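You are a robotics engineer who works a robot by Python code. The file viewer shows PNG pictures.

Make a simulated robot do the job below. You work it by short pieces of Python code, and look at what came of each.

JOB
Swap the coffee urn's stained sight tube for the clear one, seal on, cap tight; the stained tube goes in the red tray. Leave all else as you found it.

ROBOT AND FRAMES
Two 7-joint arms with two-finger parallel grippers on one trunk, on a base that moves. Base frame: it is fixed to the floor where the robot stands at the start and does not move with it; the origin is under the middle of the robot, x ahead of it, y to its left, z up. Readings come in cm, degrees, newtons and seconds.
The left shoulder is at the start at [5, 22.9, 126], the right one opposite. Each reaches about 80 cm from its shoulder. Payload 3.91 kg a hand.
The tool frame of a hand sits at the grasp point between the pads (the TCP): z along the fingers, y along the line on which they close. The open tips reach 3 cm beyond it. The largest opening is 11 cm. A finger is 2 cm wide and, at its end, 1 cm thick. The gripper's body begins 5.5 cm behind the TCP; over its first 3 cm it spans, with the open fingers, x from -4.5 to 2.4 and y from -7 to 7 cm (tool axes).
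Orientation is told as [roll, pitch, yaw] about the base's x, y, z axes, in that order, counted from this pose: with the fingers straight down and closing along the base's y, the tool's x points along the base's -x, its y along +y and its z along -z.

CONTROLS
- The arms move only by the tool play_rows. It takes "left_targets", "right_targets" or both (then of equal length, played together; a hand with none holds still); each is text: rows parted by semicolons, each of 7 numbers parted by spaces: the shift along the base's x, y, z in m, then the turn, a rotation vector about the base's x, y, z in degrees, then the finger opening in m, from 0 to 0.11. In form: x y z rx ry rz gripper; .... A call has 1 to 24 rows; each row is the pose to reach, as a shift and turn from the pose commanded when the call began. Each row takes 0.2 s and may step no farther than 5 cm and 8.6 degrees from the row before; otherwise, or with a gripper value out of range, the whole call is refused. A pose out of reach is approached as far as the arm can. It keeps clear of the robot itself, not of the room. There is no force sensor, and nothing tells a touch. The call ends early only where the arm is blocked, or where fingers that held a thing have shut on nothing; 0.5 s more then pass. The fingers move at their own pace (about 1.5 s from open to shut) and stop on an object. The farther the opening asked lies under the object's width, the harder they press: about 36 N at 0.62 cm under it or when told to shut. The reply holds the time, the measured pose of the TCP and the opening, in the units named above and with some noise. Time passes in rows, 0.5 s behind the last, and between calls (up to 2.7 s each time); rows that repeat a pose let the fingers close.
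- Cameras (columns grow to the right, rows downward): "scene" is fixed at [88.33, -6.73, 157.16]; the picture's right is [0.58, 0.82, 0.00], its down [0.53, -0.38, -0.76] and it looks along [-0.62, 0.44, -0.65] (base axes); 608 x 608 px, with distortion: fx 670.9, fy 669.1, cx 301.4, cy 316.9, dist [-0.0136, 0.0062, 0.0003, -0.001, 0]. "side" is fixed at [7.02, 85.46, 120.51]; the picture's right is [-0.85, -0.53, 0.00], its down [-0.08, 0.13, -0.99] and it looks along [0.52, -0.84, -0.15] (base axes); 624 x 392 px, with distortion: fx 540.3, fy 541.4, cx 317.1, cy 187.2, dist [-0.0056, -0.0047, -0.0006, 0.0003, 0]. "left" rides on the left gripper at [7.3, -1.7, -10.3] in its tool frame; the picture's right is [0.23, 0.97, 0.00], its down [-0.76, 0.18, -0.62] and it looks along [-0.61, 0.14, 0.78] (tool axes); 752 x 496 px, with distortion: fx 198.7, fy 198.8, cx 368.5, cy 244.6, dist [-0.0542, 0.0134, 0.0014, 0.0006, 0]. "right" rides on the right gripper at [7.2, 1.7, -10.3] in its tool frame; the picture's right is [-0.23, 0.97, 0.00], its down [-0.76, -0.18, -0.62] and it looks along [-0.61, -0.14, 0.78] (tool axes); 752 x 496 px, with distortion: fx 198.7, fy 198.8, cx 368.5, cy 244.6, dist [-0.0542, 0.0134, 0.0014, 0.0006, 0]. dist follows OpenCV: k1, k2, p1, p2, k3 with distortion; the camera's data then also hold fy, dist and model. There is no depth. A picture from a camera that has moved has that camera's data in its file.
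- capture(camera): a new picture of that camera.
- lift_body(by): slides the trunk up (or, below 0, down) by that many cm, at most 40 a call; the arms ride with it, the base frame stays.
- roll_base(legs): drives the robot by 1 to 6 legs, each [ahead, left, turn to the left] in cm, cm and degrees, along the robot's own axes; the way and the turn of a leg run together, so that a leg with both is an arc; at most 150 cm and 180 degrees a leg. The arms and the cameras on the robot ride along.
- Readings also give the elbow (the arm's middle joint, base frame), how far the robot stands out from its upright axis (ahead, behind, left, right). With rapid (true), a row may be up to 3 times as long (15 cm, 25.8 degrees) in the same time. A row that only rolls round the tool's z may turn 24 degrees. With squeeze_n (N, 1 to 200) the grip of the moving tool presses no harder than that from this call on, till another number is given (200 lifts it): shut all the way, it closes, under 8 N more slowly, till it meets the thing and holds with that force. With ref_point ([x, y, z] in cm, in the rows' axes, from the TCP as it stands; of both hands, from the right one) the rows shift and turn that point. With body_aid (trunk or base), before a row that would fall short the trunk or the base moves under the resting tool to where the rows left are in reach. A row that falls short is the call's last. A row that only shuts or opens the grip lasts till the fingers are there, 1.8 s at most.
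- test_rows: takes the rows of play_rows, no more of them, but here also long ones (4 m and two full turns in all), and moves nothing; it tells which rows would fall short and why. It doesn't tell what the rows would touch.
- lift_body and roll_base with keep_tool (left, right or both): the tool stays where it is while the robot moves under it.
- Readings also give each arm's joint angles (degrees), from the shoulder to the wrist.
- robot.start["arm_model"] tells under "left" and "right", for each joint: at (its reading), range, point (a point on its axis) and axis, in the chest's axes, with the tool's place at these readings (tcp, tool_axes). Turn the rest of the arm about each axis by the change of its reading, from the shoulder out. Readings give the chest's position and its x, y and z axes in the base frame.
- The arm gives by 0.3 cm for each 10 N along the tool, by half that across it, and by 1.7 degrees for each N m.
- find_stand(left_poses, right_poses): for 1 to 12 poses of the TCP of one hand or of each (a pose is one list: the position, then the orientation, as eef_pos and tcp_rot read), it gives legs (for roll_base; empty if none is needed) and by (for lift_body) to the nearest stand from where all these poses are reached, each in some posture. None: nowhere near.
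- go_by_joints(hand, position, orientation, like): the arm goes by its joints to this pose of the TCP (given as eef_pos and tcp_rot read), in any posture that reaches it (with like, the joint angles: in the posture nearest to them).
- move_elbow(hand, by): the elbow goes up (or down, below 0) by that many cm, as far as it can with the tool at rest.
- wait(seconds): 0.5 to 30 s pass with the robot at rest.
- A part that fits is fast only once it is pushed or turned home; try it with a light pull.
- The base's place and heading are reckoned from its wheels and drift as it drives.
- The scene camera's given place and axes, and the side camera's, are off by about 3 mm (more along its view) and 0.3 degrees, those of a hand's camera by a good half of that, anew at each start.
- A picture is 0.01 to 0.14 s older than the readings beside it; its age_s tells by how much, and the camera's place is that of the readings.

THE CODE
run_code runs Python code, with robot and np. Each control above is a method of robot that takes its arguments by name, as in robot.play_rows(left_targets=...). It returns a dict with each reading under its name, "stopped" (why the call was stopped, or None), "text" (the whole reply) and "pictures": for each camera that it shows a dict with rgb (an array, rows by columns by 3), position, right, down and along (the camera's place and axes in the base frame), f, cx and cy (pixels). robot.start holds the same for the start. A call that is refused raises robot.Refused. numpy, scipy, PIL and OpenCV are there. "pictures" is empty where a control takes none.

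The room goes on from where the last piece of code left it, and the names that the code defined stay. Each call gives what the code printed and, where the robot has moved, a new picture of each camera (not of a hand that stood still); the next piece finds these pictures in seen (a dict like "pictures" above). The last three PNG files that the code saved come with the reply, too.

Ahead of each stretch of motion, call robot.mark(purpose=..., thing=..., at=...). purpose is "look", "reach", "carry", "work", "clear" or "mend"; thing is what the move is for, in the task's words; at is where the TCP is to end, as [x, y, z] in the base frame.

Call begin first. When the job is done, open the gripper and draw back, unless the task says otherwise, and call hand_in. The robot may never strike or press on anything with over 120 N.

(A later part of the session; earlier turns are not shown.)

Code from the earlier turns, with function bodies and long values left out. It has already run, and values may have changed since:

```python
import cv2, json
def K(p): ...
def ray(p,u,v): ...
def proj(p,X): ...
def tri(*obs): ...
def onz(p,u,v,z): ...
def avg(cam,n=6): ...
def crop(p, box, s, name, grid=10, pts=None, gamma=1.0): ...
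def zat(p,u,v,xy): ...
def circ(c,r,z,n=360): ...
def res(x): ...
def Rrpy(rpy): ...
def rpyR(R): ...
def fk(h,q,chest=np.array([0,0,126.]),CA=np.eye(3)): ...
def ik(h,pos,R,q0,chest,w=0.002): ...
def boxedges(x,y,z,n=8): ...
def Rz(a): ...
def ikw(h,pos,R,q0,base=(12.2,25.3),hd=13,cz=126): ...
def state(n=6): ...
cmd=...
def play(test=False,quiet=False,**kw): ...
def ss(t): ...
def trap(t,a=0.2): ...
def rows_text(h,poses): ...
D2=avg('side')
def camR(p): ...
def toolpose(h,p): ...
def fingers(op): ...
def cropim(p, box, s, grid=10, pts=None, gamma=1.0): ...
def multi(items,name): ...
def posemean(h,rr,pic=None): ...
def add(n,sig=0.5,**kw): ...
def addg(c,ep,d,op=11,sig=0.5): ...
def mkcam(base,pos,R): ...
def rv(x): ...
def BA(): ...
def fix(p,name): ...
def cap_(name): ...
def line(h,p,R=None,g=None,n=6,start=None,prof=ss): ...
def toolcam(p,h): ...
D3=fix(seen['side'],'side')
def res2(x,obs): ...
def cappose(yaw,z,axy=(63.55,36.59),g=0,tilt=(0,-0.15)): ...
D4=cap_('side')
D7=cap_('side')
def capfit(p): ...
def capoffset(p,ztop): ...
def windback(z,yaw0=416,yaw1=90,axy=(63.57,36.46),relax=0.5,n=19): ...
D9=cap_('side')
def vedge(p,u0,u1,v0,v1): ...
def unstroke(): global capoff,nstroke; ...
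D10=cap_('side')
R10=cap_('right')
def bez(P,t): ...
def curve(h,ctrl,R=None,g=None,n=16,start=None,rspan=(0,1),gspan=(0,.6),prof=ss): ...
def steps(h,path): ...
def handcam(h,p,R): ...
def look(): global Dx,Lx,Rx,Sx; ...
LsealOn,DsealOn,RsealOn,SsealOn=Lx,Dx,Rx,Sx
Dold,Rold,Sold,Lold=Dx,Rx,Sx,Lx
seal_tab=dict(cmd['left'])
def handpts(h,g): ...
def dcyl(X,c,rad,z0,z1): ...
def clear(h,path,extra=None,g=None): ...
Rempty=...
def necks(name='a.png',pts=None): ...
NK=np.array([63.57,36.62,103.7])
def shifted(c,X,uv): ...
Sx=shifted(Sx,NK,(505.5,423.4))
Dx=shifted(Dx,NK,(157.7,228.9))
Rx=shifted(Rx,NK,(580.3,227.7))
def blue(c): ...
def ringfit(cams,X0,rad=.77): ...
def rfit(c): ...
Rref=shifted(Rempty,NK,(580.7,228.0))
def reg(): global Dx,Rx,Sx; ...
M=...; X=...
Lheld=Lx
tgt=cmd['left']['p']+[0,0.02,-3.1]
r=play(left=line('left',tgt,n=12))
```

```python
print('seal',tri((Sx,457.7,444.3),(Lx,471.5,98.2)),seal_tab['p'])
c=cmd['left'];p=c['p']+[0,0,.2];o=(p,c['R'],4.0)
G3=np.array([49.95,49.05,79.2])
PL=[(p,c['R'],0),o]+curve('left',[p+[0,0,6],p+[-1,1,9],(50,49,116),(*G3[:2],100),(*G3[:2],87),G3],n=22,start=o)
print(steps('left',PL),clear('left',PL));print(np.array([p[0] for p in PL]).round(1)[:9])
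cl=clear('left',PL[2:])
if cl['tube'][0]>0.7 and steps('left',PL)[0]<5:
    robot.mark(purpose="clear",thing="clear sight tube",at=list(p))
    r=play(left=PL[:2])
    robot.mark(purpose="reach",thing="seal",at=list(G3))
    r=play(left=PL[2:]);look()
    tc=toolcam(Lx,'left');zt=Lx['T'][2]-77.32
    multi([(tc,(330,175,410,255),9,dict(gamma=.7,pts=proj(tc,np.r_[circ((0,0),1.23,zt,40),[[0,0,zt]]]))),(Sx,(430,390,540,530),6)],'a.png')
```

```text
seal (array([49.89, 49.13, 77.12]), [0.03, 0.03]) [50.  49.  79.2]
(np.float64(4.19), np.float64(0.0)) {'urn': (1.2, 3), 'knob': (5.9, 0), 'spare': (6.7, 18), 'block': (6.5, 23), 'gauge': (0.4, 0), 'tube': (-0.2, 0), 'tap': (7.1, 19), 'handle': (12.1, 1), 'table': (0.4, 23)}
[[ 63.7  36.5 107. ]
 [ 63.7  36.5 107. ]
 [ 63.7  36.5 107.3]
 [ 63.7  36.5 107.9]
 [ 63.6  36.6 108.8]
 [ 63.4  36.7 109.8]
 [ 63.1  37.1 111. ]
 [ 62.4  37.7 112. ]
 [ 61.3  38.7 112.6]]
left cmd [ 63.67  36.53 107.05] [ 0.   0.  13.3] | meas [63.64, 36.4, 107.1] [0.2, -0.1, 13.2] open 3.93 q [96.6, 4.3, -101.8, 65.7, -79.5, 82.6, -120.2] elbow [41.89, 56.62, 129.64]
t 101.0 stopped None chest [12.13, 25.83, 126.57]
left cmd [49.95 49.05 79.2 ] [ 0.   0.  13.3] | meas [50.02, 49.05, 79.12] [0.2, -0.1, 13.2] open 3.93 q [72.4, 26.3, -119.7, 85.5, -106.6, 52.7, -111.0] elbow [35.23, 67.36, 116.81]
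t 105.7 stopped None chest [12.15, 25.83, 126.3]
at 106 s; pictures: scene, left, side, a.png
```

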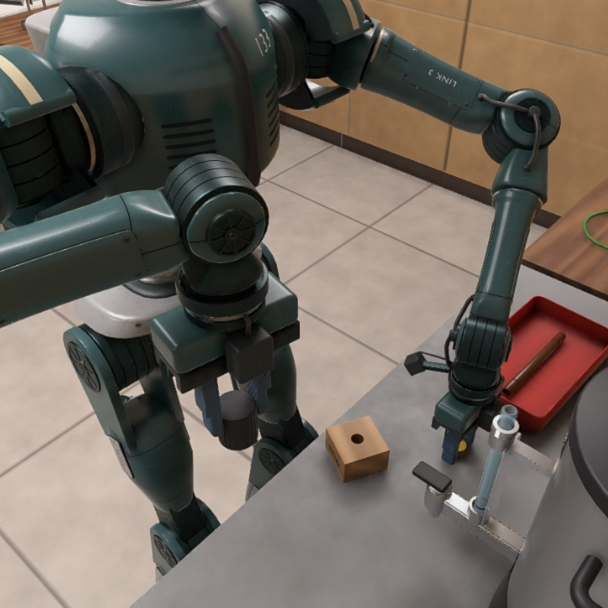

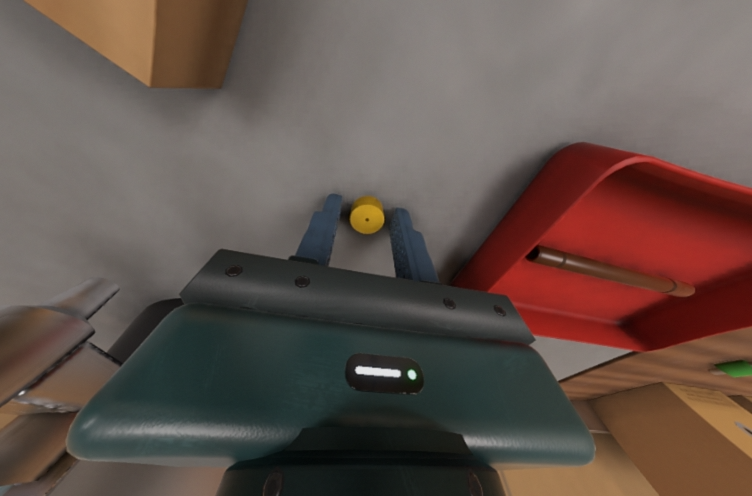

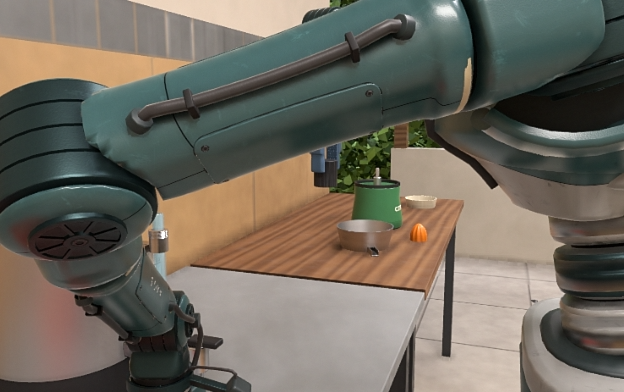

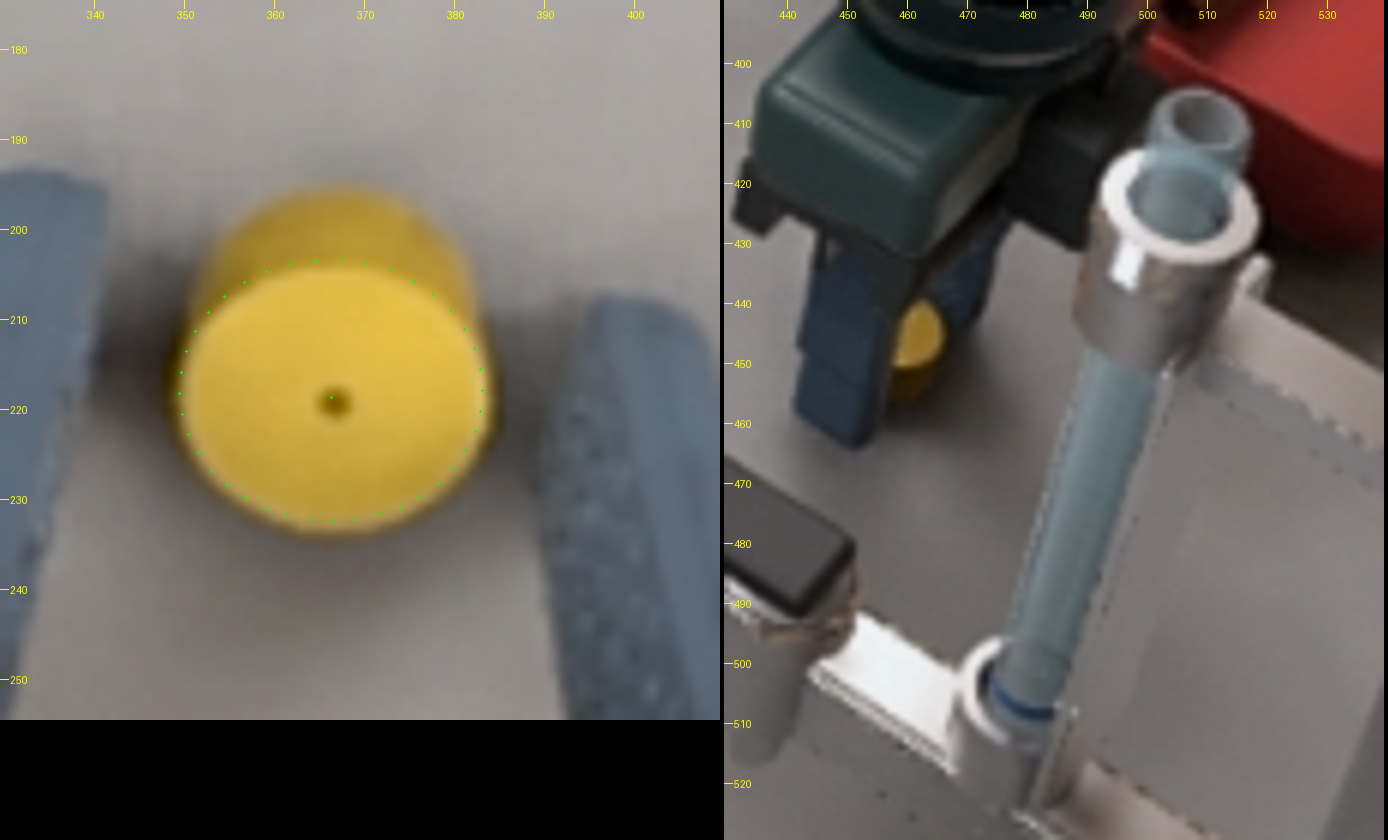

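```python
Snew,Rnew=Sx,Rx
c=cmd['left'];g0=(c['p'],c['R'],0);H2=np.array([63.57,36.58,109.75])
PL=[g0]+curve('left',[c['p']+[0,0,14],(50,49,110),(54,45,117),(63.57,36.58,116),H2],n=22,start=g0)
sp=circ((0,0),1.25,3.4,10);cl=clear('left',PL,sp,g=2.4);print(steps('left',PL),cl)
if cl['tube'][0]>0.3 and steps('left',PL)[0]<5:
    robot.mark(purpose="carry",thing="seal",at=[63.57,36.58,108.3])
    r=play(left=PL,squeeze_n=18);look();reg()
    necks()
    multi([(Lold,(335,165,400,245),9,dict(gamma=.8)),(Lx,(335,165,400,245),9,dict(gamma=.8)),(Rx,(560,210,650,275),8,dict(gamma=.8))],'b.png')
```

```text
(np.float64(3.9), np.float64(0.0)) {'urn': (2.2, 22), 'knob': (6.0, 22), 'spare': (6.7, 4), 'block': (6.5, 0), 'gauge': (2.6, 22), 'tube': (0.5, 22), 'tap': (7.1, 0), 'handle': (13.0, 22), 'table': (0.0, 0)}
left cmd [ 63.57  36.58 109.75] [ 0.   0.  13.3] | meas [63.61, 36.56, 109.66] [0.2, -0.2, 13.2] open 2.41 q [99.5, 4.6, -101.0, 65.7, -77.4, 84.8, -120.5] elbow [41.53, 56.72, 131.27]
t 111.5 stopped None chest [12.15, 25.84, 126.28]
R shift [-0.55  0.14] 0.79
at 112 s; pictures: scene, left, side, a.png, b.png
```

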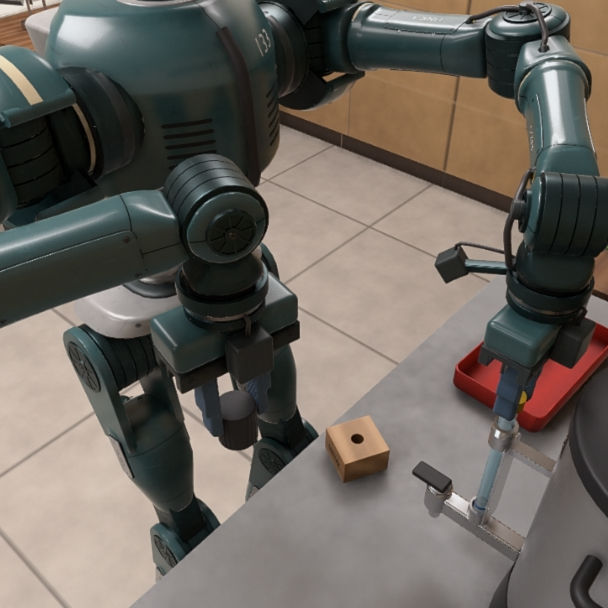

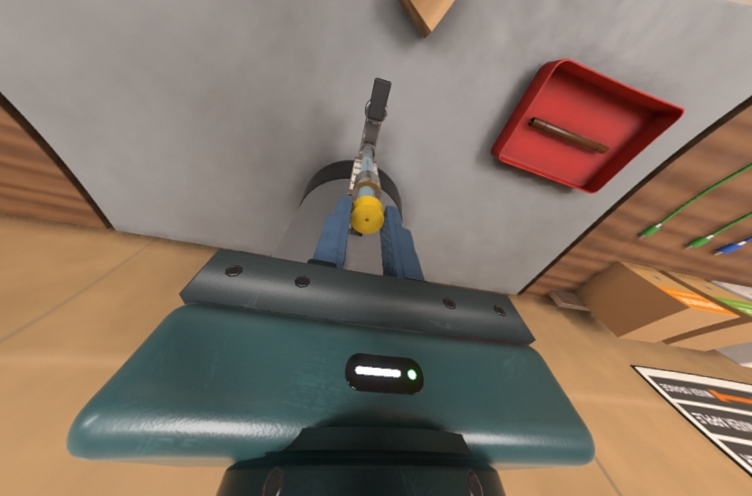

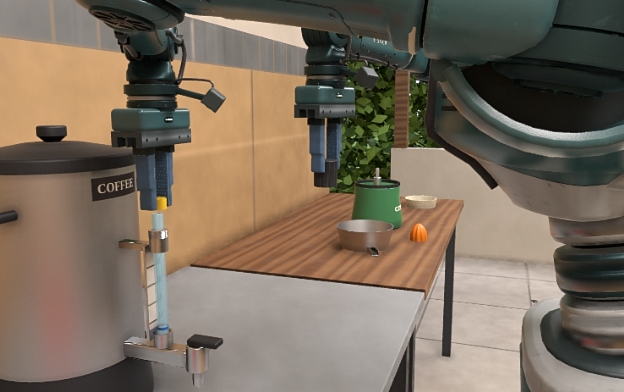

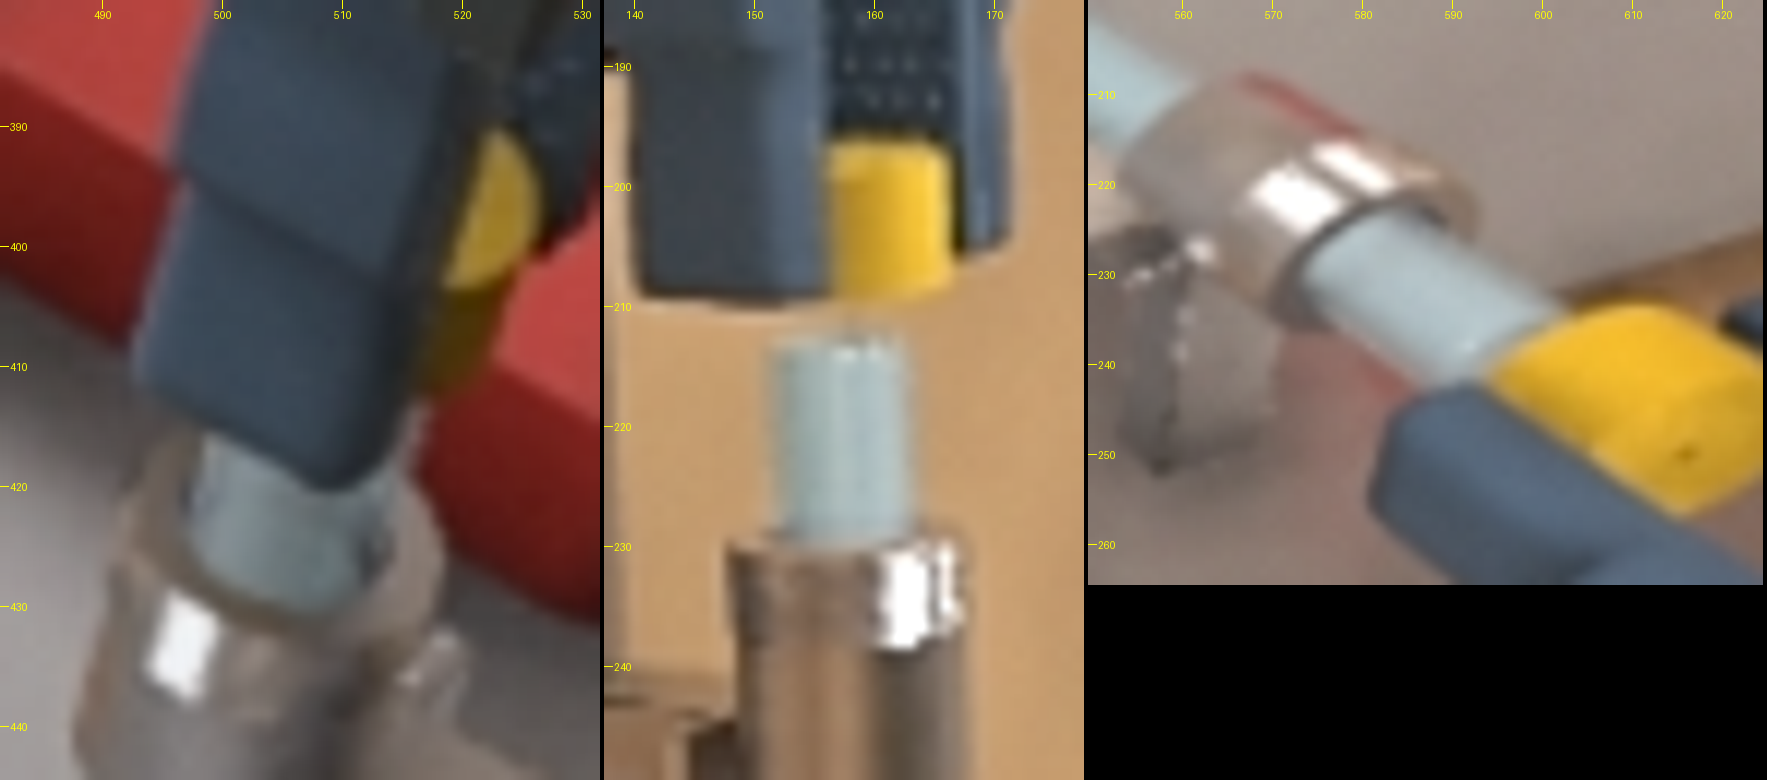

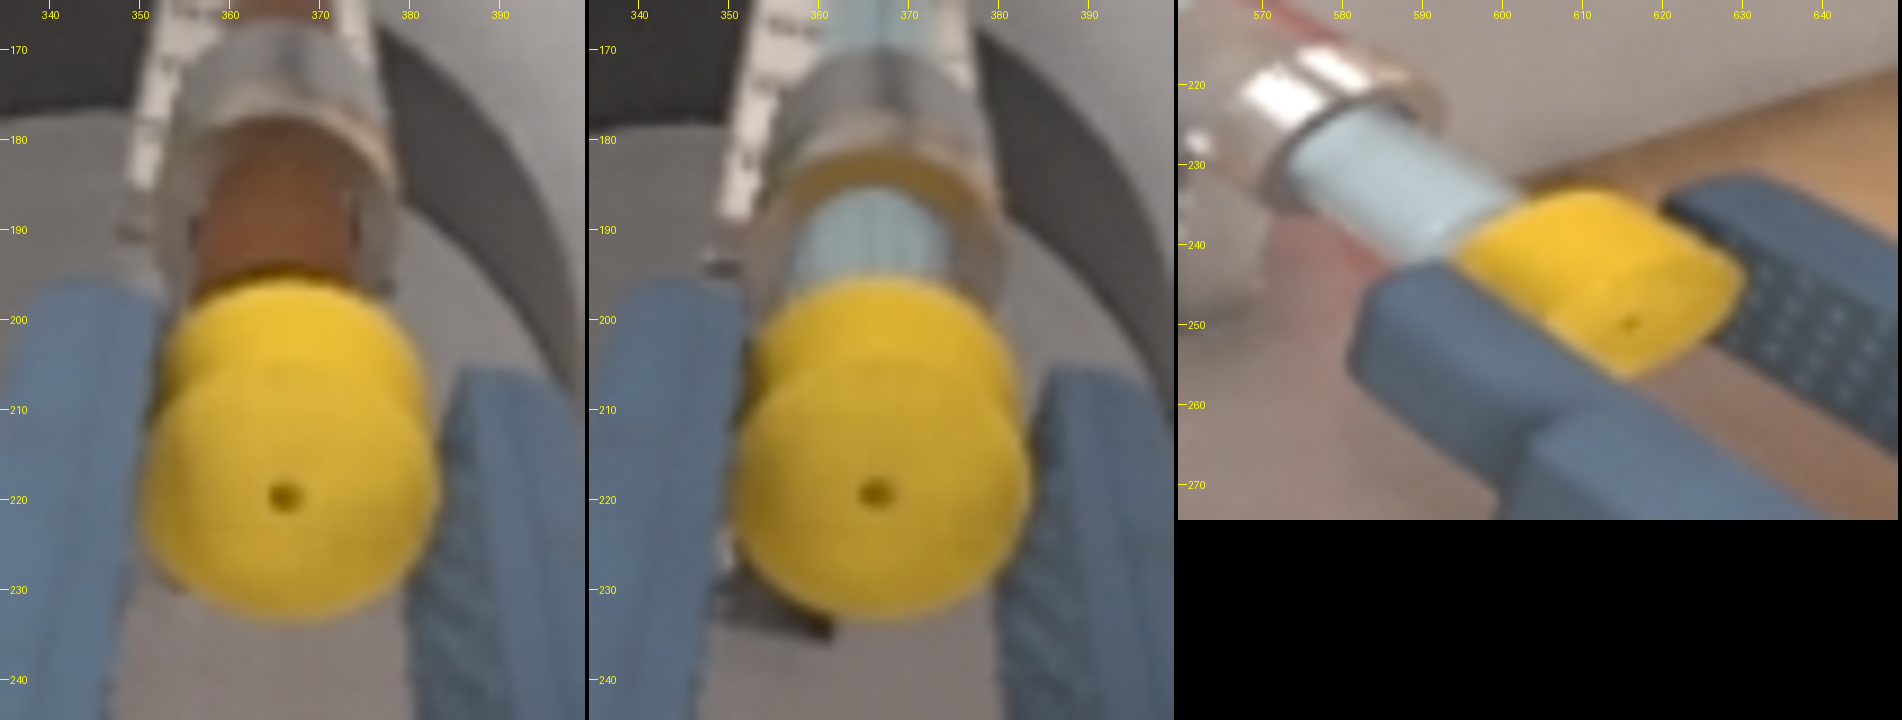

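```python
Rn=rfit(Rnew)
print('seal',tri((Rx,616,249.8),(Dx,157.0,197.2)))
print('tube',tri((Sx,509.0,410.3),(Dx,156.9,213.0)))
Xs=tri((Rx,616,249.8),(Dx,157.0,197.2))[0];Xt=tri((Sx,509.0,410.3),(Dx,156.9,213.0))[0]
Sn=dict(Sx);Sn['rgb']=Snew['rgb']
Ms=np.r_[circ(Xs,1.23,Xs[2],30),circ(Xs,1.23,Xs[2]-1.5,30)];Mt=circ(Xt,.77,Xt[2],20)
multi([(Sn,(490,395,525,435),12,dict(pts=proj(Sn,Mt))),(Rn,(570,215,615,255),12,dict(pts=proj(Rn,Mt))),(Sx,(495,380,532,425),12,dict(pts=proj(Sx,Ms))),(Dx,(143,190,173,235),12,dict(pts=proj(Dx,np.r_[Ms,Mt])))],'a.png')
```

```text
R shift [-0.52  0.  ] 0.79
seal (array([ 63.36,  36.67, 108.11]), [0.02, 0.02])
tube (array([ 63.63,  36.51, 105.86]), [0.05, 0.05])
at 112 s; pictures: a.png
```

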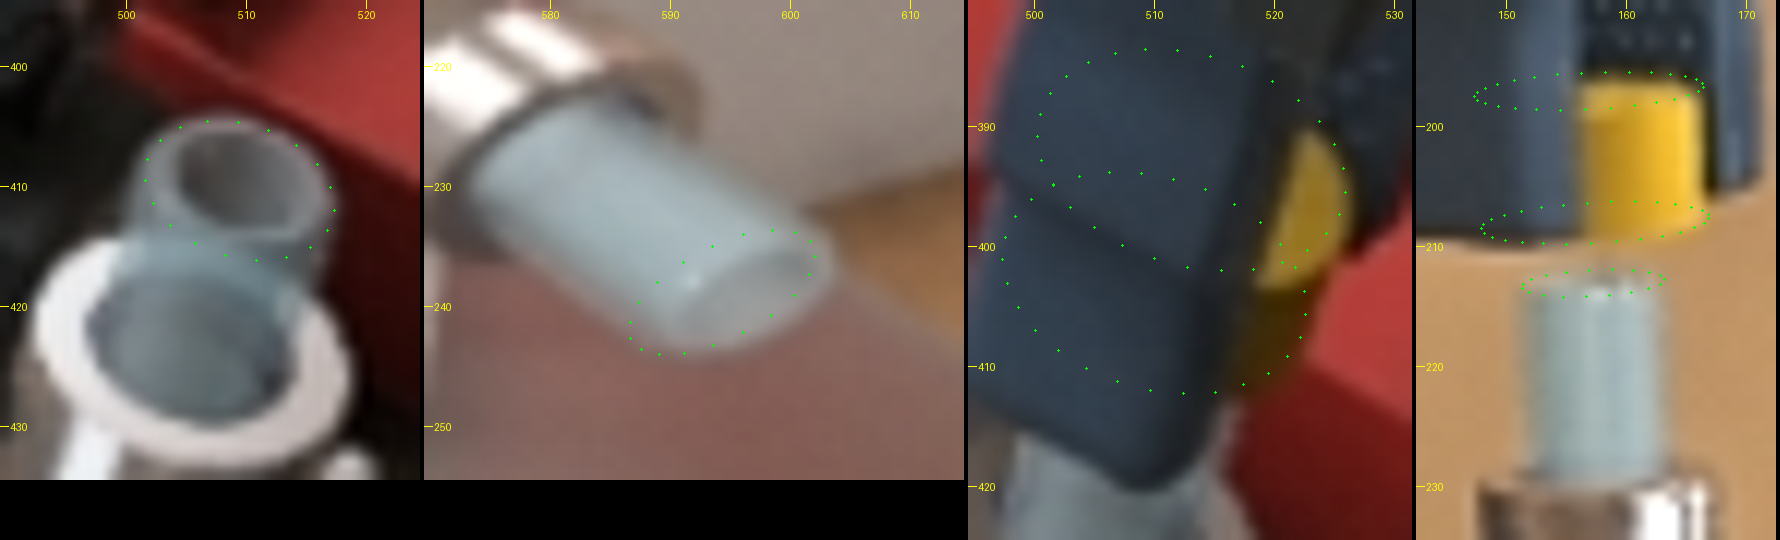

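```python
us=proj(Sx,Xs)[0]+[0.3,1.3]
a=tri((Rx,616,249.8),(Dx,156.7,197.4),(Sx,*us));b=tri((Rn,596.8,238.6),(Dx,156.9,213.1),(Sx,509.0,410.0));print(a,b,a[0]-b[0])
print('RD',tri((Rx,616,249.8),(Dx,156.7,197.4))[0]-tri((Rn,596.8,238.6),(Dx,156.9,213.1))[0])
print('SD',tri((Sx,*us),(Dx,156.7,197.4))[0]-tri((Sx,509.0,410.0),(Dx,156.9,213.1))[0])
tc=toolcam(Lx,'left')
M=np.r_[circ((0,0),1.23,1.8,30),circ((0,0),1.23,3.3,30),circ((0,0),.77,6.15,20),circ((0,0),1.25,6.15,30)]
multi([(tc,(340,168,395,240),13,dict(pts=proj(tc,M)))],'a.png')
```

```text
(array([ 63.42,  36.68, 108.06]), [0.06, 0.01, 0.06]) (array([ 63.55,  36.61, 105.89]), [0.09, 0.02, 0.1]) [-0.13  0.07  2.17]
RD [-0.15  0.03  2.17]
SD [-0.13  0.07  2.19]
at 112 s; pictures: a.png
```

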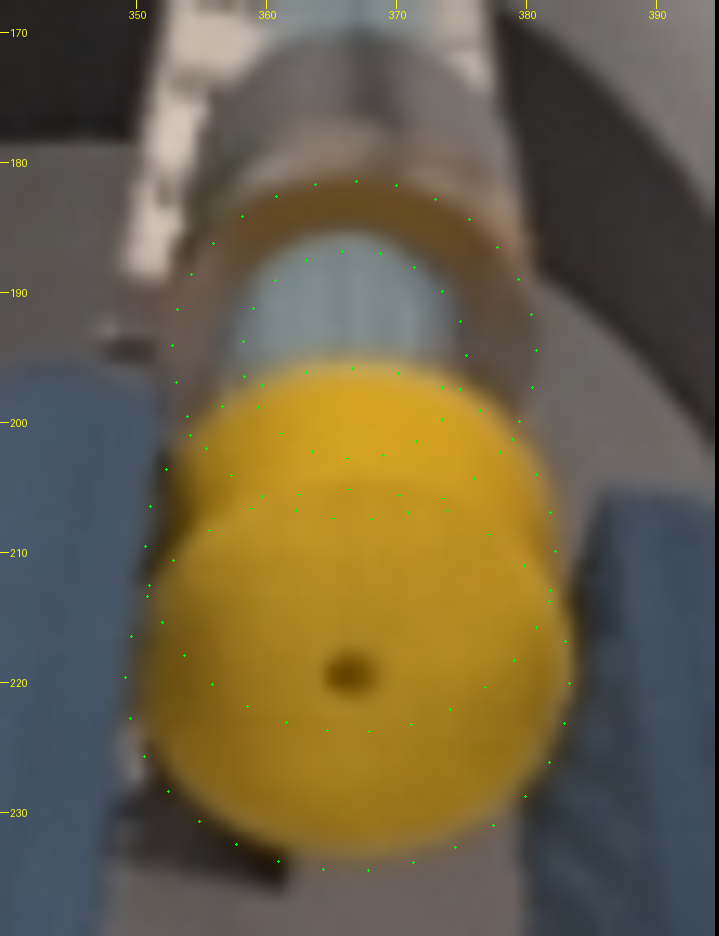

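```python
def sealz(D):
    a=D['rgb'].astype(float)[185:230,159:164].mean(1);y=a[:,0]-a[:,2];i=np.argmax(y>100)
    v=185+i-1+(100-y[i-1])/(y[i]-y[i-1]);return v
v0=sealz(Dx);vhome=sealz(DsealOn);print(v0,vhome)
c=cmd['left'];p1=c['p']+[.08,-.07,-.3];p2=c['p']+[.08,-.07,-1.0]
robot.mark(purpose="work",thing="seal",at=list(p2-[0,0,.8]))
r=play(left=curve('left',[p1,p1,p2],n=6));look();reg()
v1=sealz(Dx);print('sank',(v1-v0)*.137,'left to go',(vhome-v1)*.137)
if (v1-v0)*.137>0.88:
    r=play(left=line('left',p2-[0,0,(vhome-v1)*.137+0.3],n=5));look();reg()
    print('left to go',(vhome-sealz(Dx))*.137)
multi([(DsealOn,(138,195,178,250),9),(Dx,(138,195,178,250),9),(Lx,(335,175,400,245),8,dict(gamma=.8)),(Rx,(560,210,640,275),8,dict(gamma=.8))],'b.png')
```

```text
196.76678445229683 207.9438202247191
left cmd [ 63.65  36.51 108.75] [ 0.   0.  13.3] | meas [63.69, 36.54, 108.65] [0.2, -0.1, 13.2] open 2.41 q [98.5, 4.3, -101.5, 65.6, -78.0, 83.9, -120.4] elbow [41.84, 56.83, 130.43]
t 113.0 stopped None chest [12.15, 25.83, 126.28]
R shift [-0.62  0.16] 0.8
sank 0.9694603339569028 left to go 0.5617935668649486
left cmd [ 63.65  36.51 107.89] [ 0.   0.  13.3] | meas [63.64, 36.54, 108.28] [0.2, -0.3, 13.2] open 2.41 q [98.0, 4.3, -101.7, 65.6, -78.4, 83.3, -120.3] elbow [41.87, 56.7, 130.44]
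t 114.2 stopped None chest [12.11, 25.83, 126.29]
R shift [-0.8   0.17] 0.81
left to go -0.05361014272699782
at 114 s; pictures: scene, left, side, b.png
```

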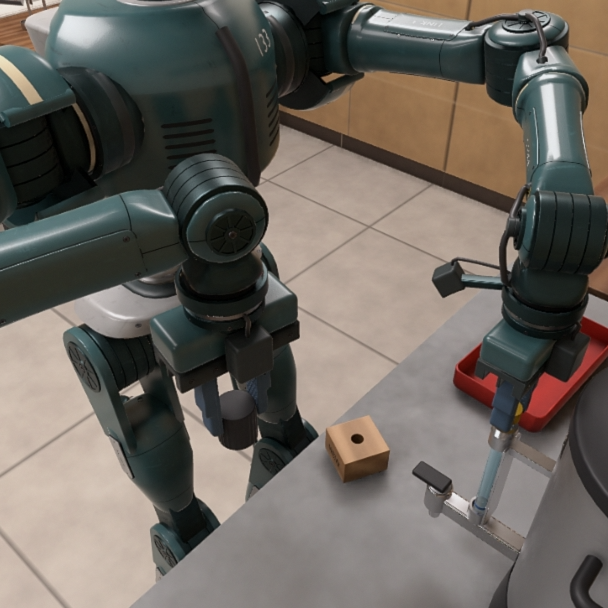

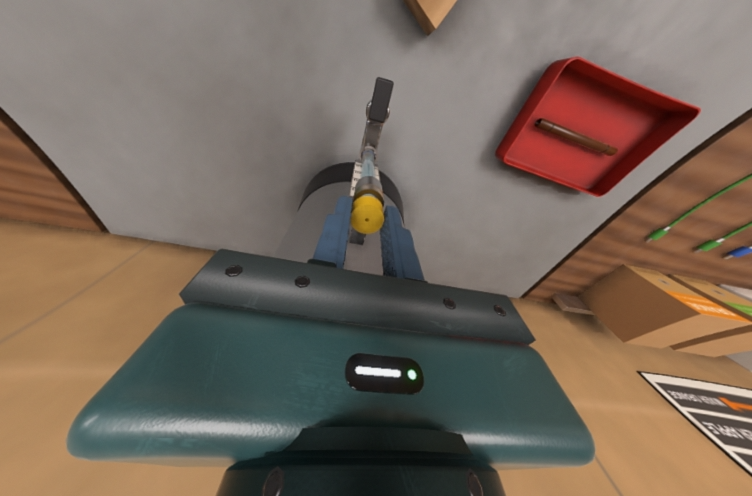

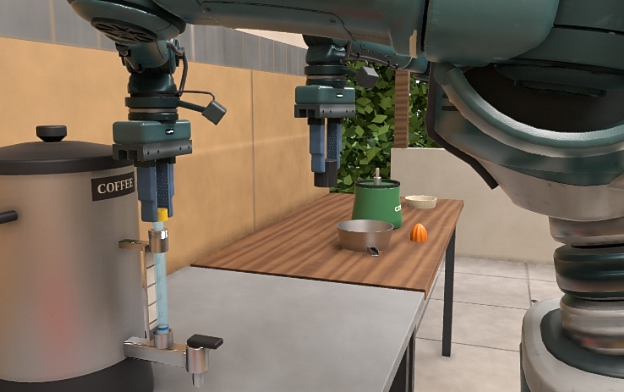

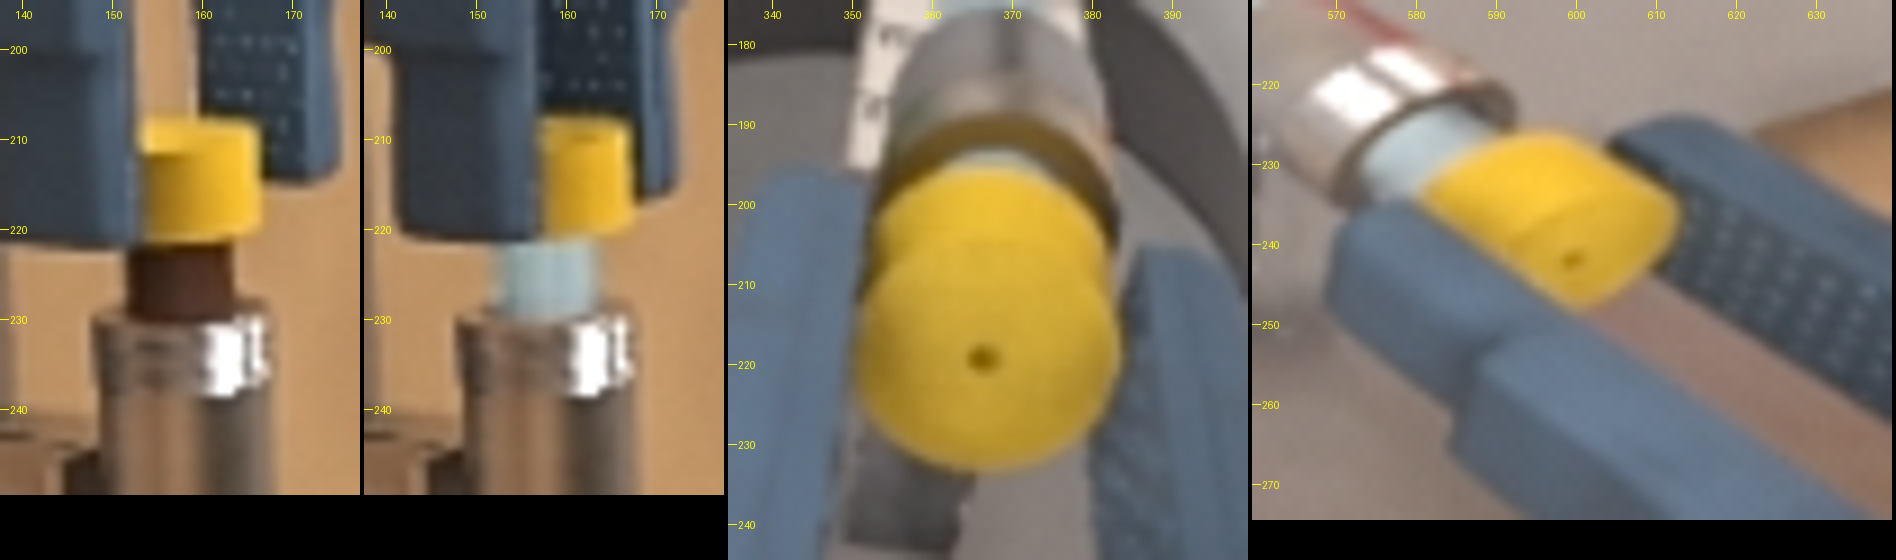

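```python
c=cmd['left'];p=c['p']+[0,0,.3];o=(p,c['R'],4.5)
PL=curve('left',[p+[0,0,6],p+[-1,1,11],(52,54,119),(46,62,118)],n=16,start=o);PL+=[PL[-1]]*6
H3=np.array([63.58,36.5,112.6])
cr=cmd['right'];PR=[(cr['p'],cr['R'],0)]*5+curve('right',[(58,24,116),(63.5,36.4,117),H3],Rrpy([0,0,56]),n=17,rspan=(0,.85))
print(steps('left',PL),steps('right',PR),min(np.linalg.norm(a[0]-b[0]) for a,b in zip(PR,PL)))
print(clear('left',PL),clear('right',PR,circ((0,0),1.85,5.5,12),g=3.6),sep='\n')
print(np.array([q[0] for q in PL]).round(1)[:5],np.array([q[0] for q in PR]).round(1)[-7:])
t=play(test=True,left=PL,right=PR)
if 'every row' in t['text'] and min(np.linalg.norm(a[0]-b[0]) for a,b in zip(PR,PL))>22:
    robot.mark(purpose="clear",thing="seal",at=[46,62,118])
    r=play(left=[(p,c['R'],0),o])
    robot.mark(purpose="carry",thing="cap",at=list(H3))
    r=play(left=PL,right=PR);look()
    Sx=shifted(Sx,NK,(505.5,423.5));Dx=shifted(Dx,NK,(157.7,228.9))
    zb=Rx['T'][2]-5.5
    M=np.r_[circ(NK,1.82,zb,40),circ(NK,1.23,104.97,24),circ(NK,1.25,103.7,24)]
    k=lambda c:dict(gamma=.8,pts=proj(c,M))
    multi([(Sx,(482,375,537,445),11,k(Sx)),(Dx,(135,185,180,250),12,k(Dx)),(Lx,(100,180,180,240),9,k(Lx))],'a.png')
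    print(capfit(Rx),capfit(R10))
```

```text
(np.float64(4.23), np.float64(0.0)) (np.float64(3.03), np.float64(5.17)) 27.319805118622774
{'urn': (1.3, 0), 'knob': (5.9, 0), 'spare': (21.5, 0), 'block': (29.2, 0), 'gauge': (1.9, 0), 'tube': (1.3, 0), 'tap': (15.8, 0), 'handle': (12.5, 0), 'table': (29.7, 0)}
{'urn': (2.9, 21), 'knob': (5.4, 21), 'spare': (21.8, 12), 'block': (30.3, 21), 'gauge': (3.4, 21), 'tube': (1.4, 21), 'tap': (17.2, 21), 'handle': (13.8, 21), 'table': (31.3, 21)}
[[ 63.6  36.5 108.5]
 [ 63.6  36.5 109.2]
 [ 63.6  36.6 110.3]
 [ 63.4  36.9 111.7]
 [ 63.   37.4 113.2]] [[ 62.3  33.7 115.1]
 [ 62.9  34.9 114.7]
 [ 63.2  35.8 114.1]
 [ 63.5  36.2 113.6]
 [ 63.5  36.4 113.1]
 [ 63.6  36.5 112.7]
 [ 63.6  36.5 112.6]]
every row is in reach
left cmd [ 63.65  36.51 108.19] [ 0.   0.  13.3] | meas [63.65, 36.54, 108.28] [-0.2, 0.1, 13.1] open 4.46 q [97.8, 4.4, -101.5, 65.5, -78.1, 83.4, -120.6] elbow [41.52, 56.85, 129.97]
t 114.9 stopped None chest [12.14, 25.83, 126.27]
left cmd [ 46.  62. 118.] [ 0.   0.  13.3] | meas [46.06, 62.08, 118.04] [-0.2, 0.1, 13.1] open 4.46 q [113.3, 60.7, -98.6, 110.3, -75.1, 97.0, -130.5] elbow [21.07, 78.32, 132.88]
right cmd [ 63.58  36.5  112.6 ] [ 0.  0. 56.] | meas [63.55, 36.59, 112.68] [0.1, -0.1, 55.7] open 3.56 q [94.4, 10.0, -86.9, 69.9, -87.3, 95.0, -162.3] elbow [52.89, 8.21, 128.91]
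t 119.7 stopped None chest [12.15, 25.83, 126.3]
242.13674383936038 242.12946086139084
at 120 s; pictures: scene, right, left, side, a.png
```

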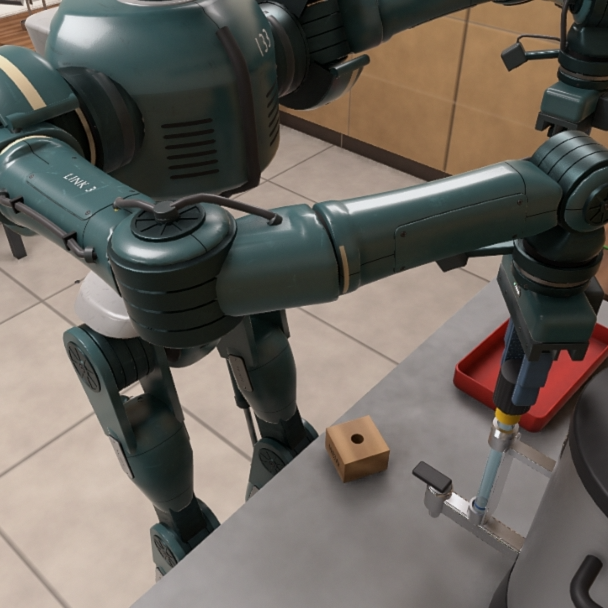

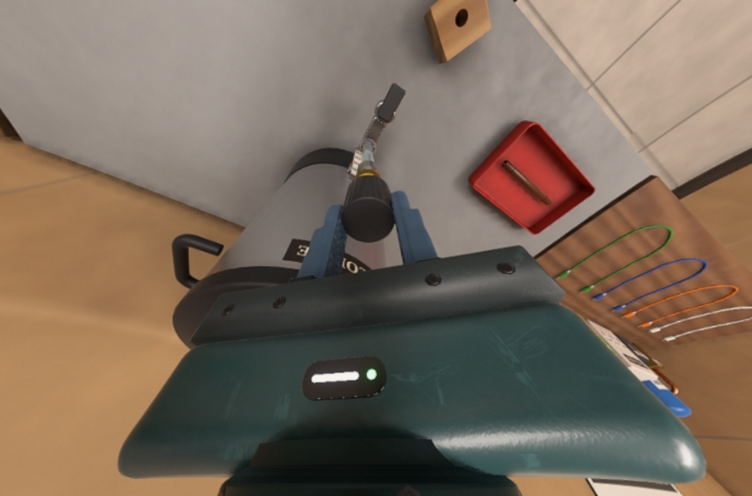

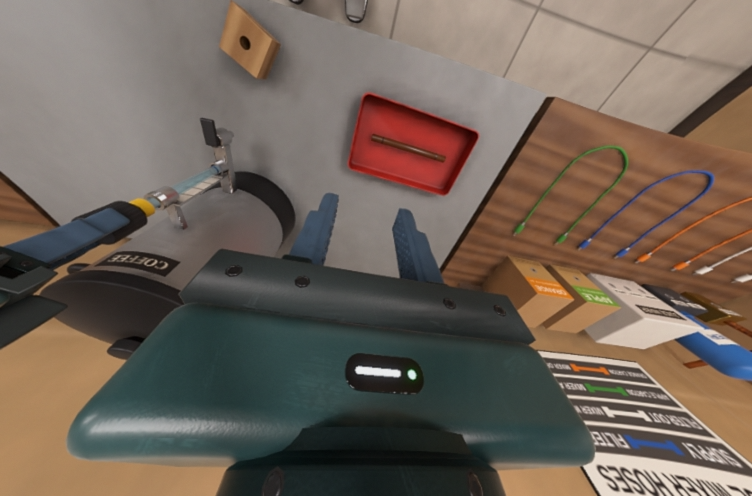

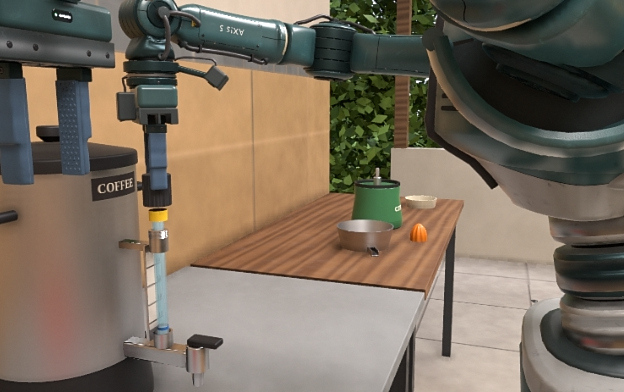

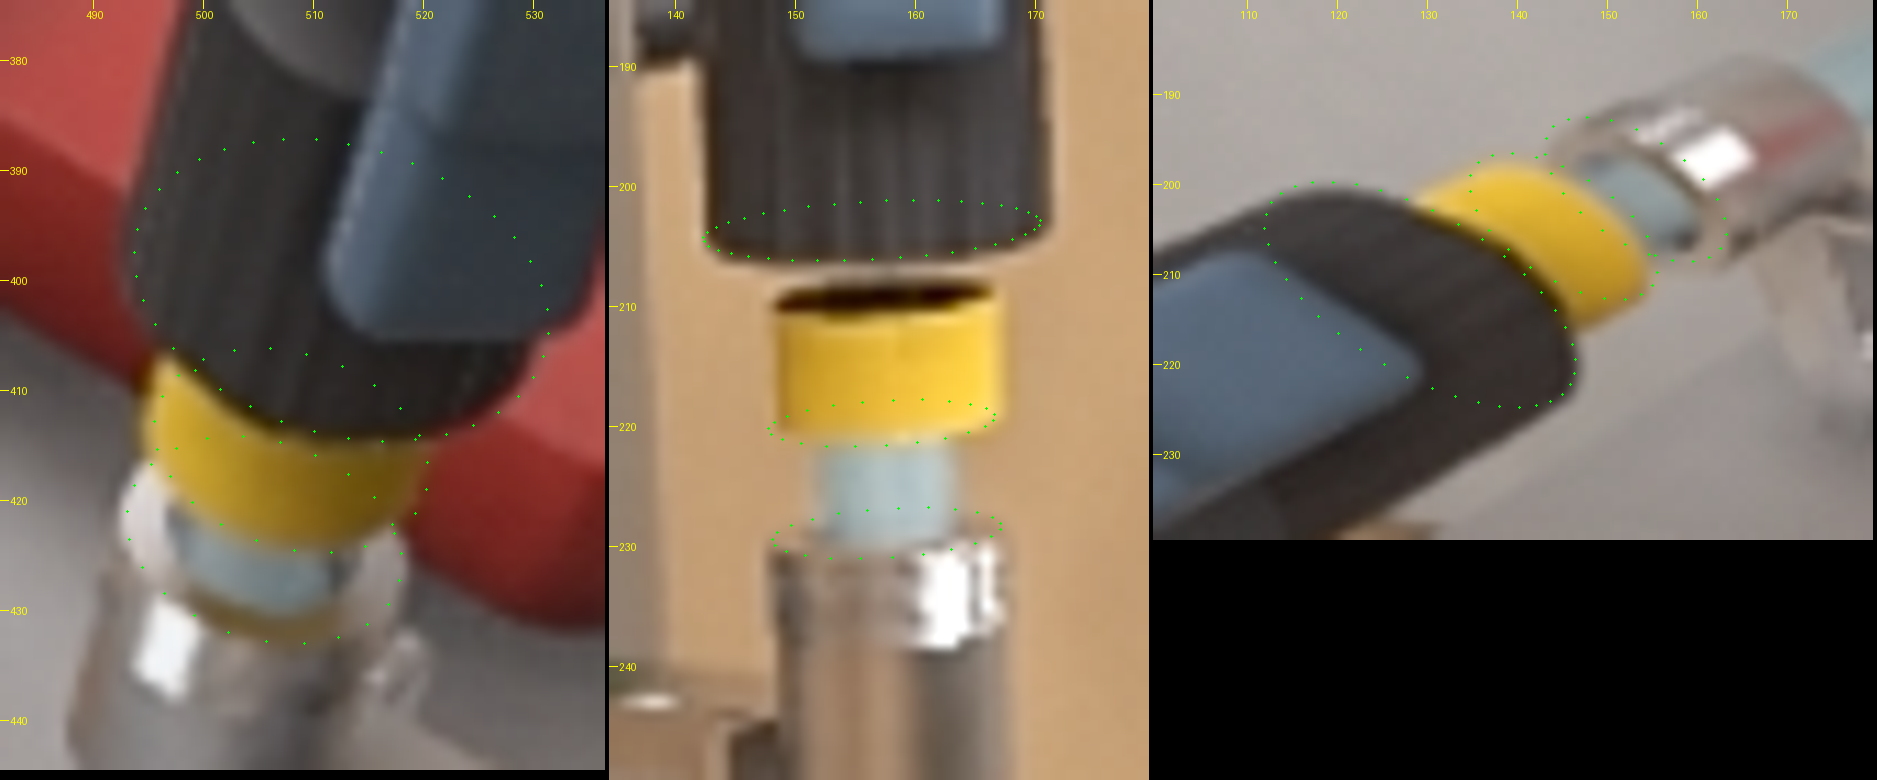

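```python
def capbot(D):
    a=D['rgb'].astype(float)[196:244,145:147].mean((1,2));i=len(a)-1-np.argmax(a[::-1]<60)
    # last dark row above the bracket
    seg=a[i-1:i+3];lo,hi=32.,148.
    return 196+i-1-.5+np.clip((hi-seg)/(hi-lo),0,1).sum()
VT=capbot(D2)
def caph(D): return round((VT-capbot(D))*.1365,3)
print([caph(D) for D in (D2,D3,D4,D7,D9,D10,Dx)])
h0=caph(Dx);c=cmd['right'];p1=c['p']+[.02,.03,-1.2]
robot.mark(purpose="carry",thing="cap",at=[63.58,36.55,108.7])
r=play(right=line('right',p1,n=5));Dx=cap_('side');h1=caph(Dx);print(h0,h1)
if h0-h1>1.05:
    r=play(right=line('right',p1-[0,0,h1-0.55],n=8));Dx=cap_('side');print(caph(Dx))
look()
multi([(D9,(130,185,190,260),8,dict(gamma=.7)),(Dx,(130,185,190,260),8,dict(gamma=.7)),(Rx,(325,155,415,255),6,dict(gamma=.6))],'a.png');print(capfit(Rx))
```

```text
[np.float64(0.0), np.float64(0.008), np.float64(0.157), np.float64(0.275), np.float64(0.399), np.float64(1.031), np.float64(4.324)]
right cmd [ 63.6   36.53 111.4 ] [ 0.  0. 56.] | meas [63.52, 36.63, 111.43] [0.0, -0.1, 55.7] open 3.56 q [93.3, 10.1, -87.5, 70.2, -88.0, 93.9, -162.1] elbow [52.86, 8.41, 127.94]
t 120.9 stopped None chest [12.15, 25.83, 126.3]
4.324 3.095
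right cmd [ 63.6   36.53 108.85] [ 0.  0. 56.] | meas [63.61, 36.61, 108.74] [0.1, -0.1, 55.7] open 3.56 q [91.0, 10.3, -88.7, 70.6, -89.5, 91.6, -162.0] elbow [53.27, 8.52, 126.78]
t 122.7 stopped None chest [12.16, 25.83, 126.3]
0.564
242.1678511320874
at 123 s; pictures: scene, right, side, a.png
```

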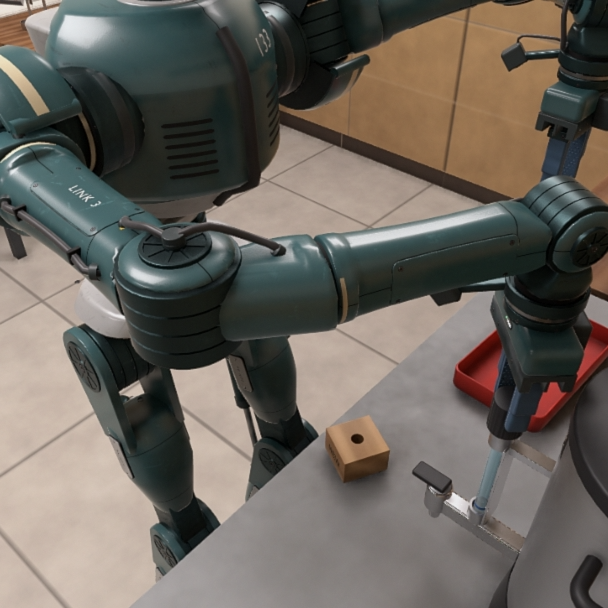

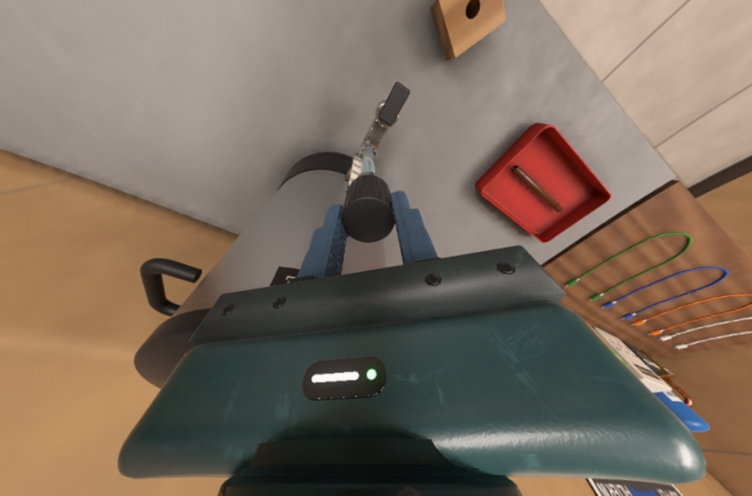

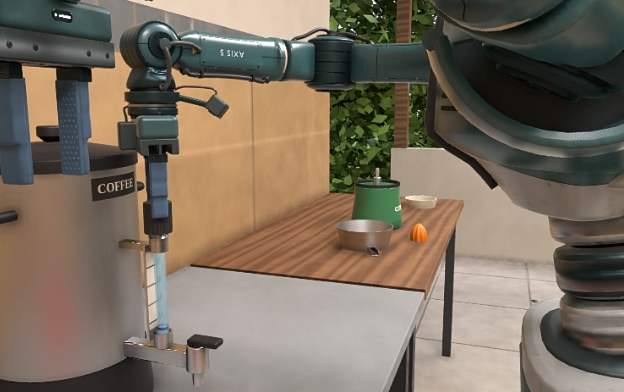

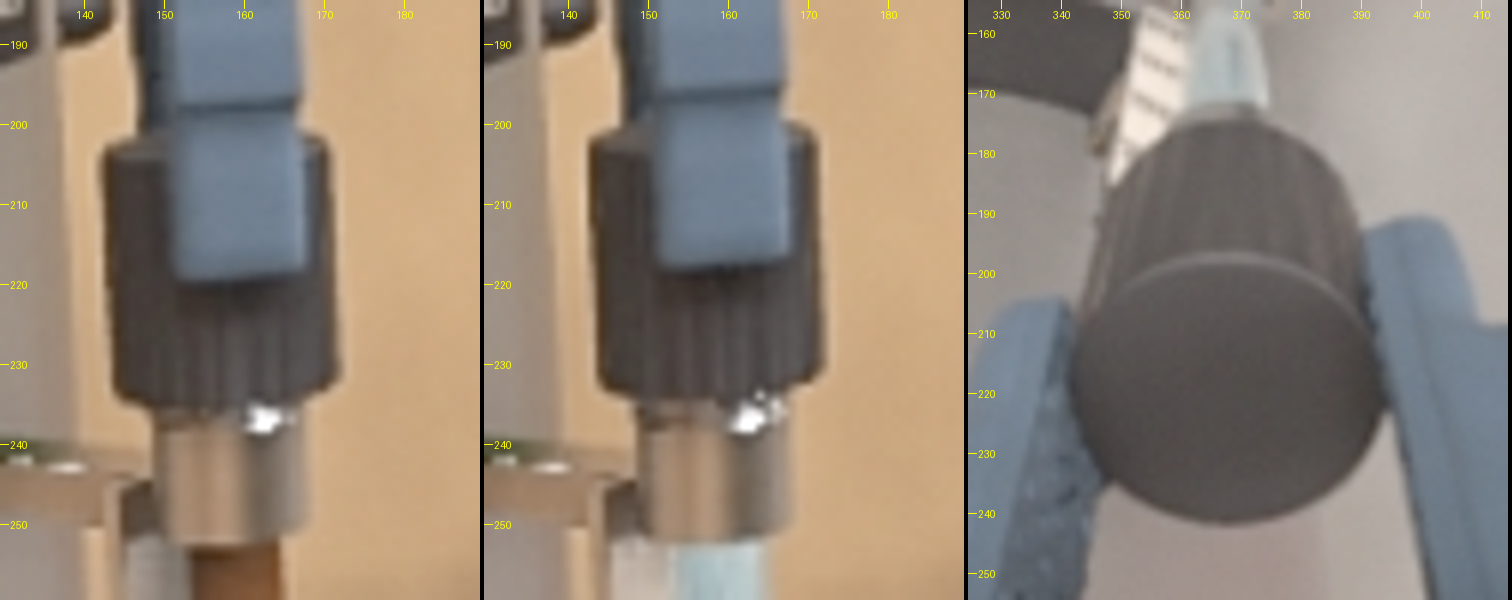

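```python
AXC=(63.58,36.56)
c=cmd['right'];path=line('right',c['p']-[0,0,.25],n=2);capoff=np.array([-0.03,0,0]);n=22
z0=path[-1][0][2]
for i in range(1,n+1):
    s=trap(i/n,.25);path.append(cappose(416-326*s,z0-0.14*s,AXC,0,(0,0)))
robot.mark(purpose="work",thing="cap",at=list(path[-1][0]))
r=play(right=path,rapid=True);look();print('height',caph(Dx),capfit(Rx))
multi([(D9,(130,185,190,260),8,dict(gamma=.7)),(Dx,(130,185,190,260),8,dict(gamma=.7)),(Rx,(325,155,415,255),6,dict(gamma=.6))],'a.png')
```

```text
right cmd [ 63.58  36.53 108.46] [ 0.  0. 90.] | meas [63.56, 36.58, 108.64] [-0.2, -0.1, 89.9] open 3.56 q [93.2, 10.2, -92.7, 70.7, -86.6, 88.9, 163.9] elbow [53.24, 8.45, 127.87]
t 127.9 stopped None chest [12.19, 25.85, 126.3]
height 0.304 241.98757975955718
at 128 s; pictures: scene, right, side, a.png
```

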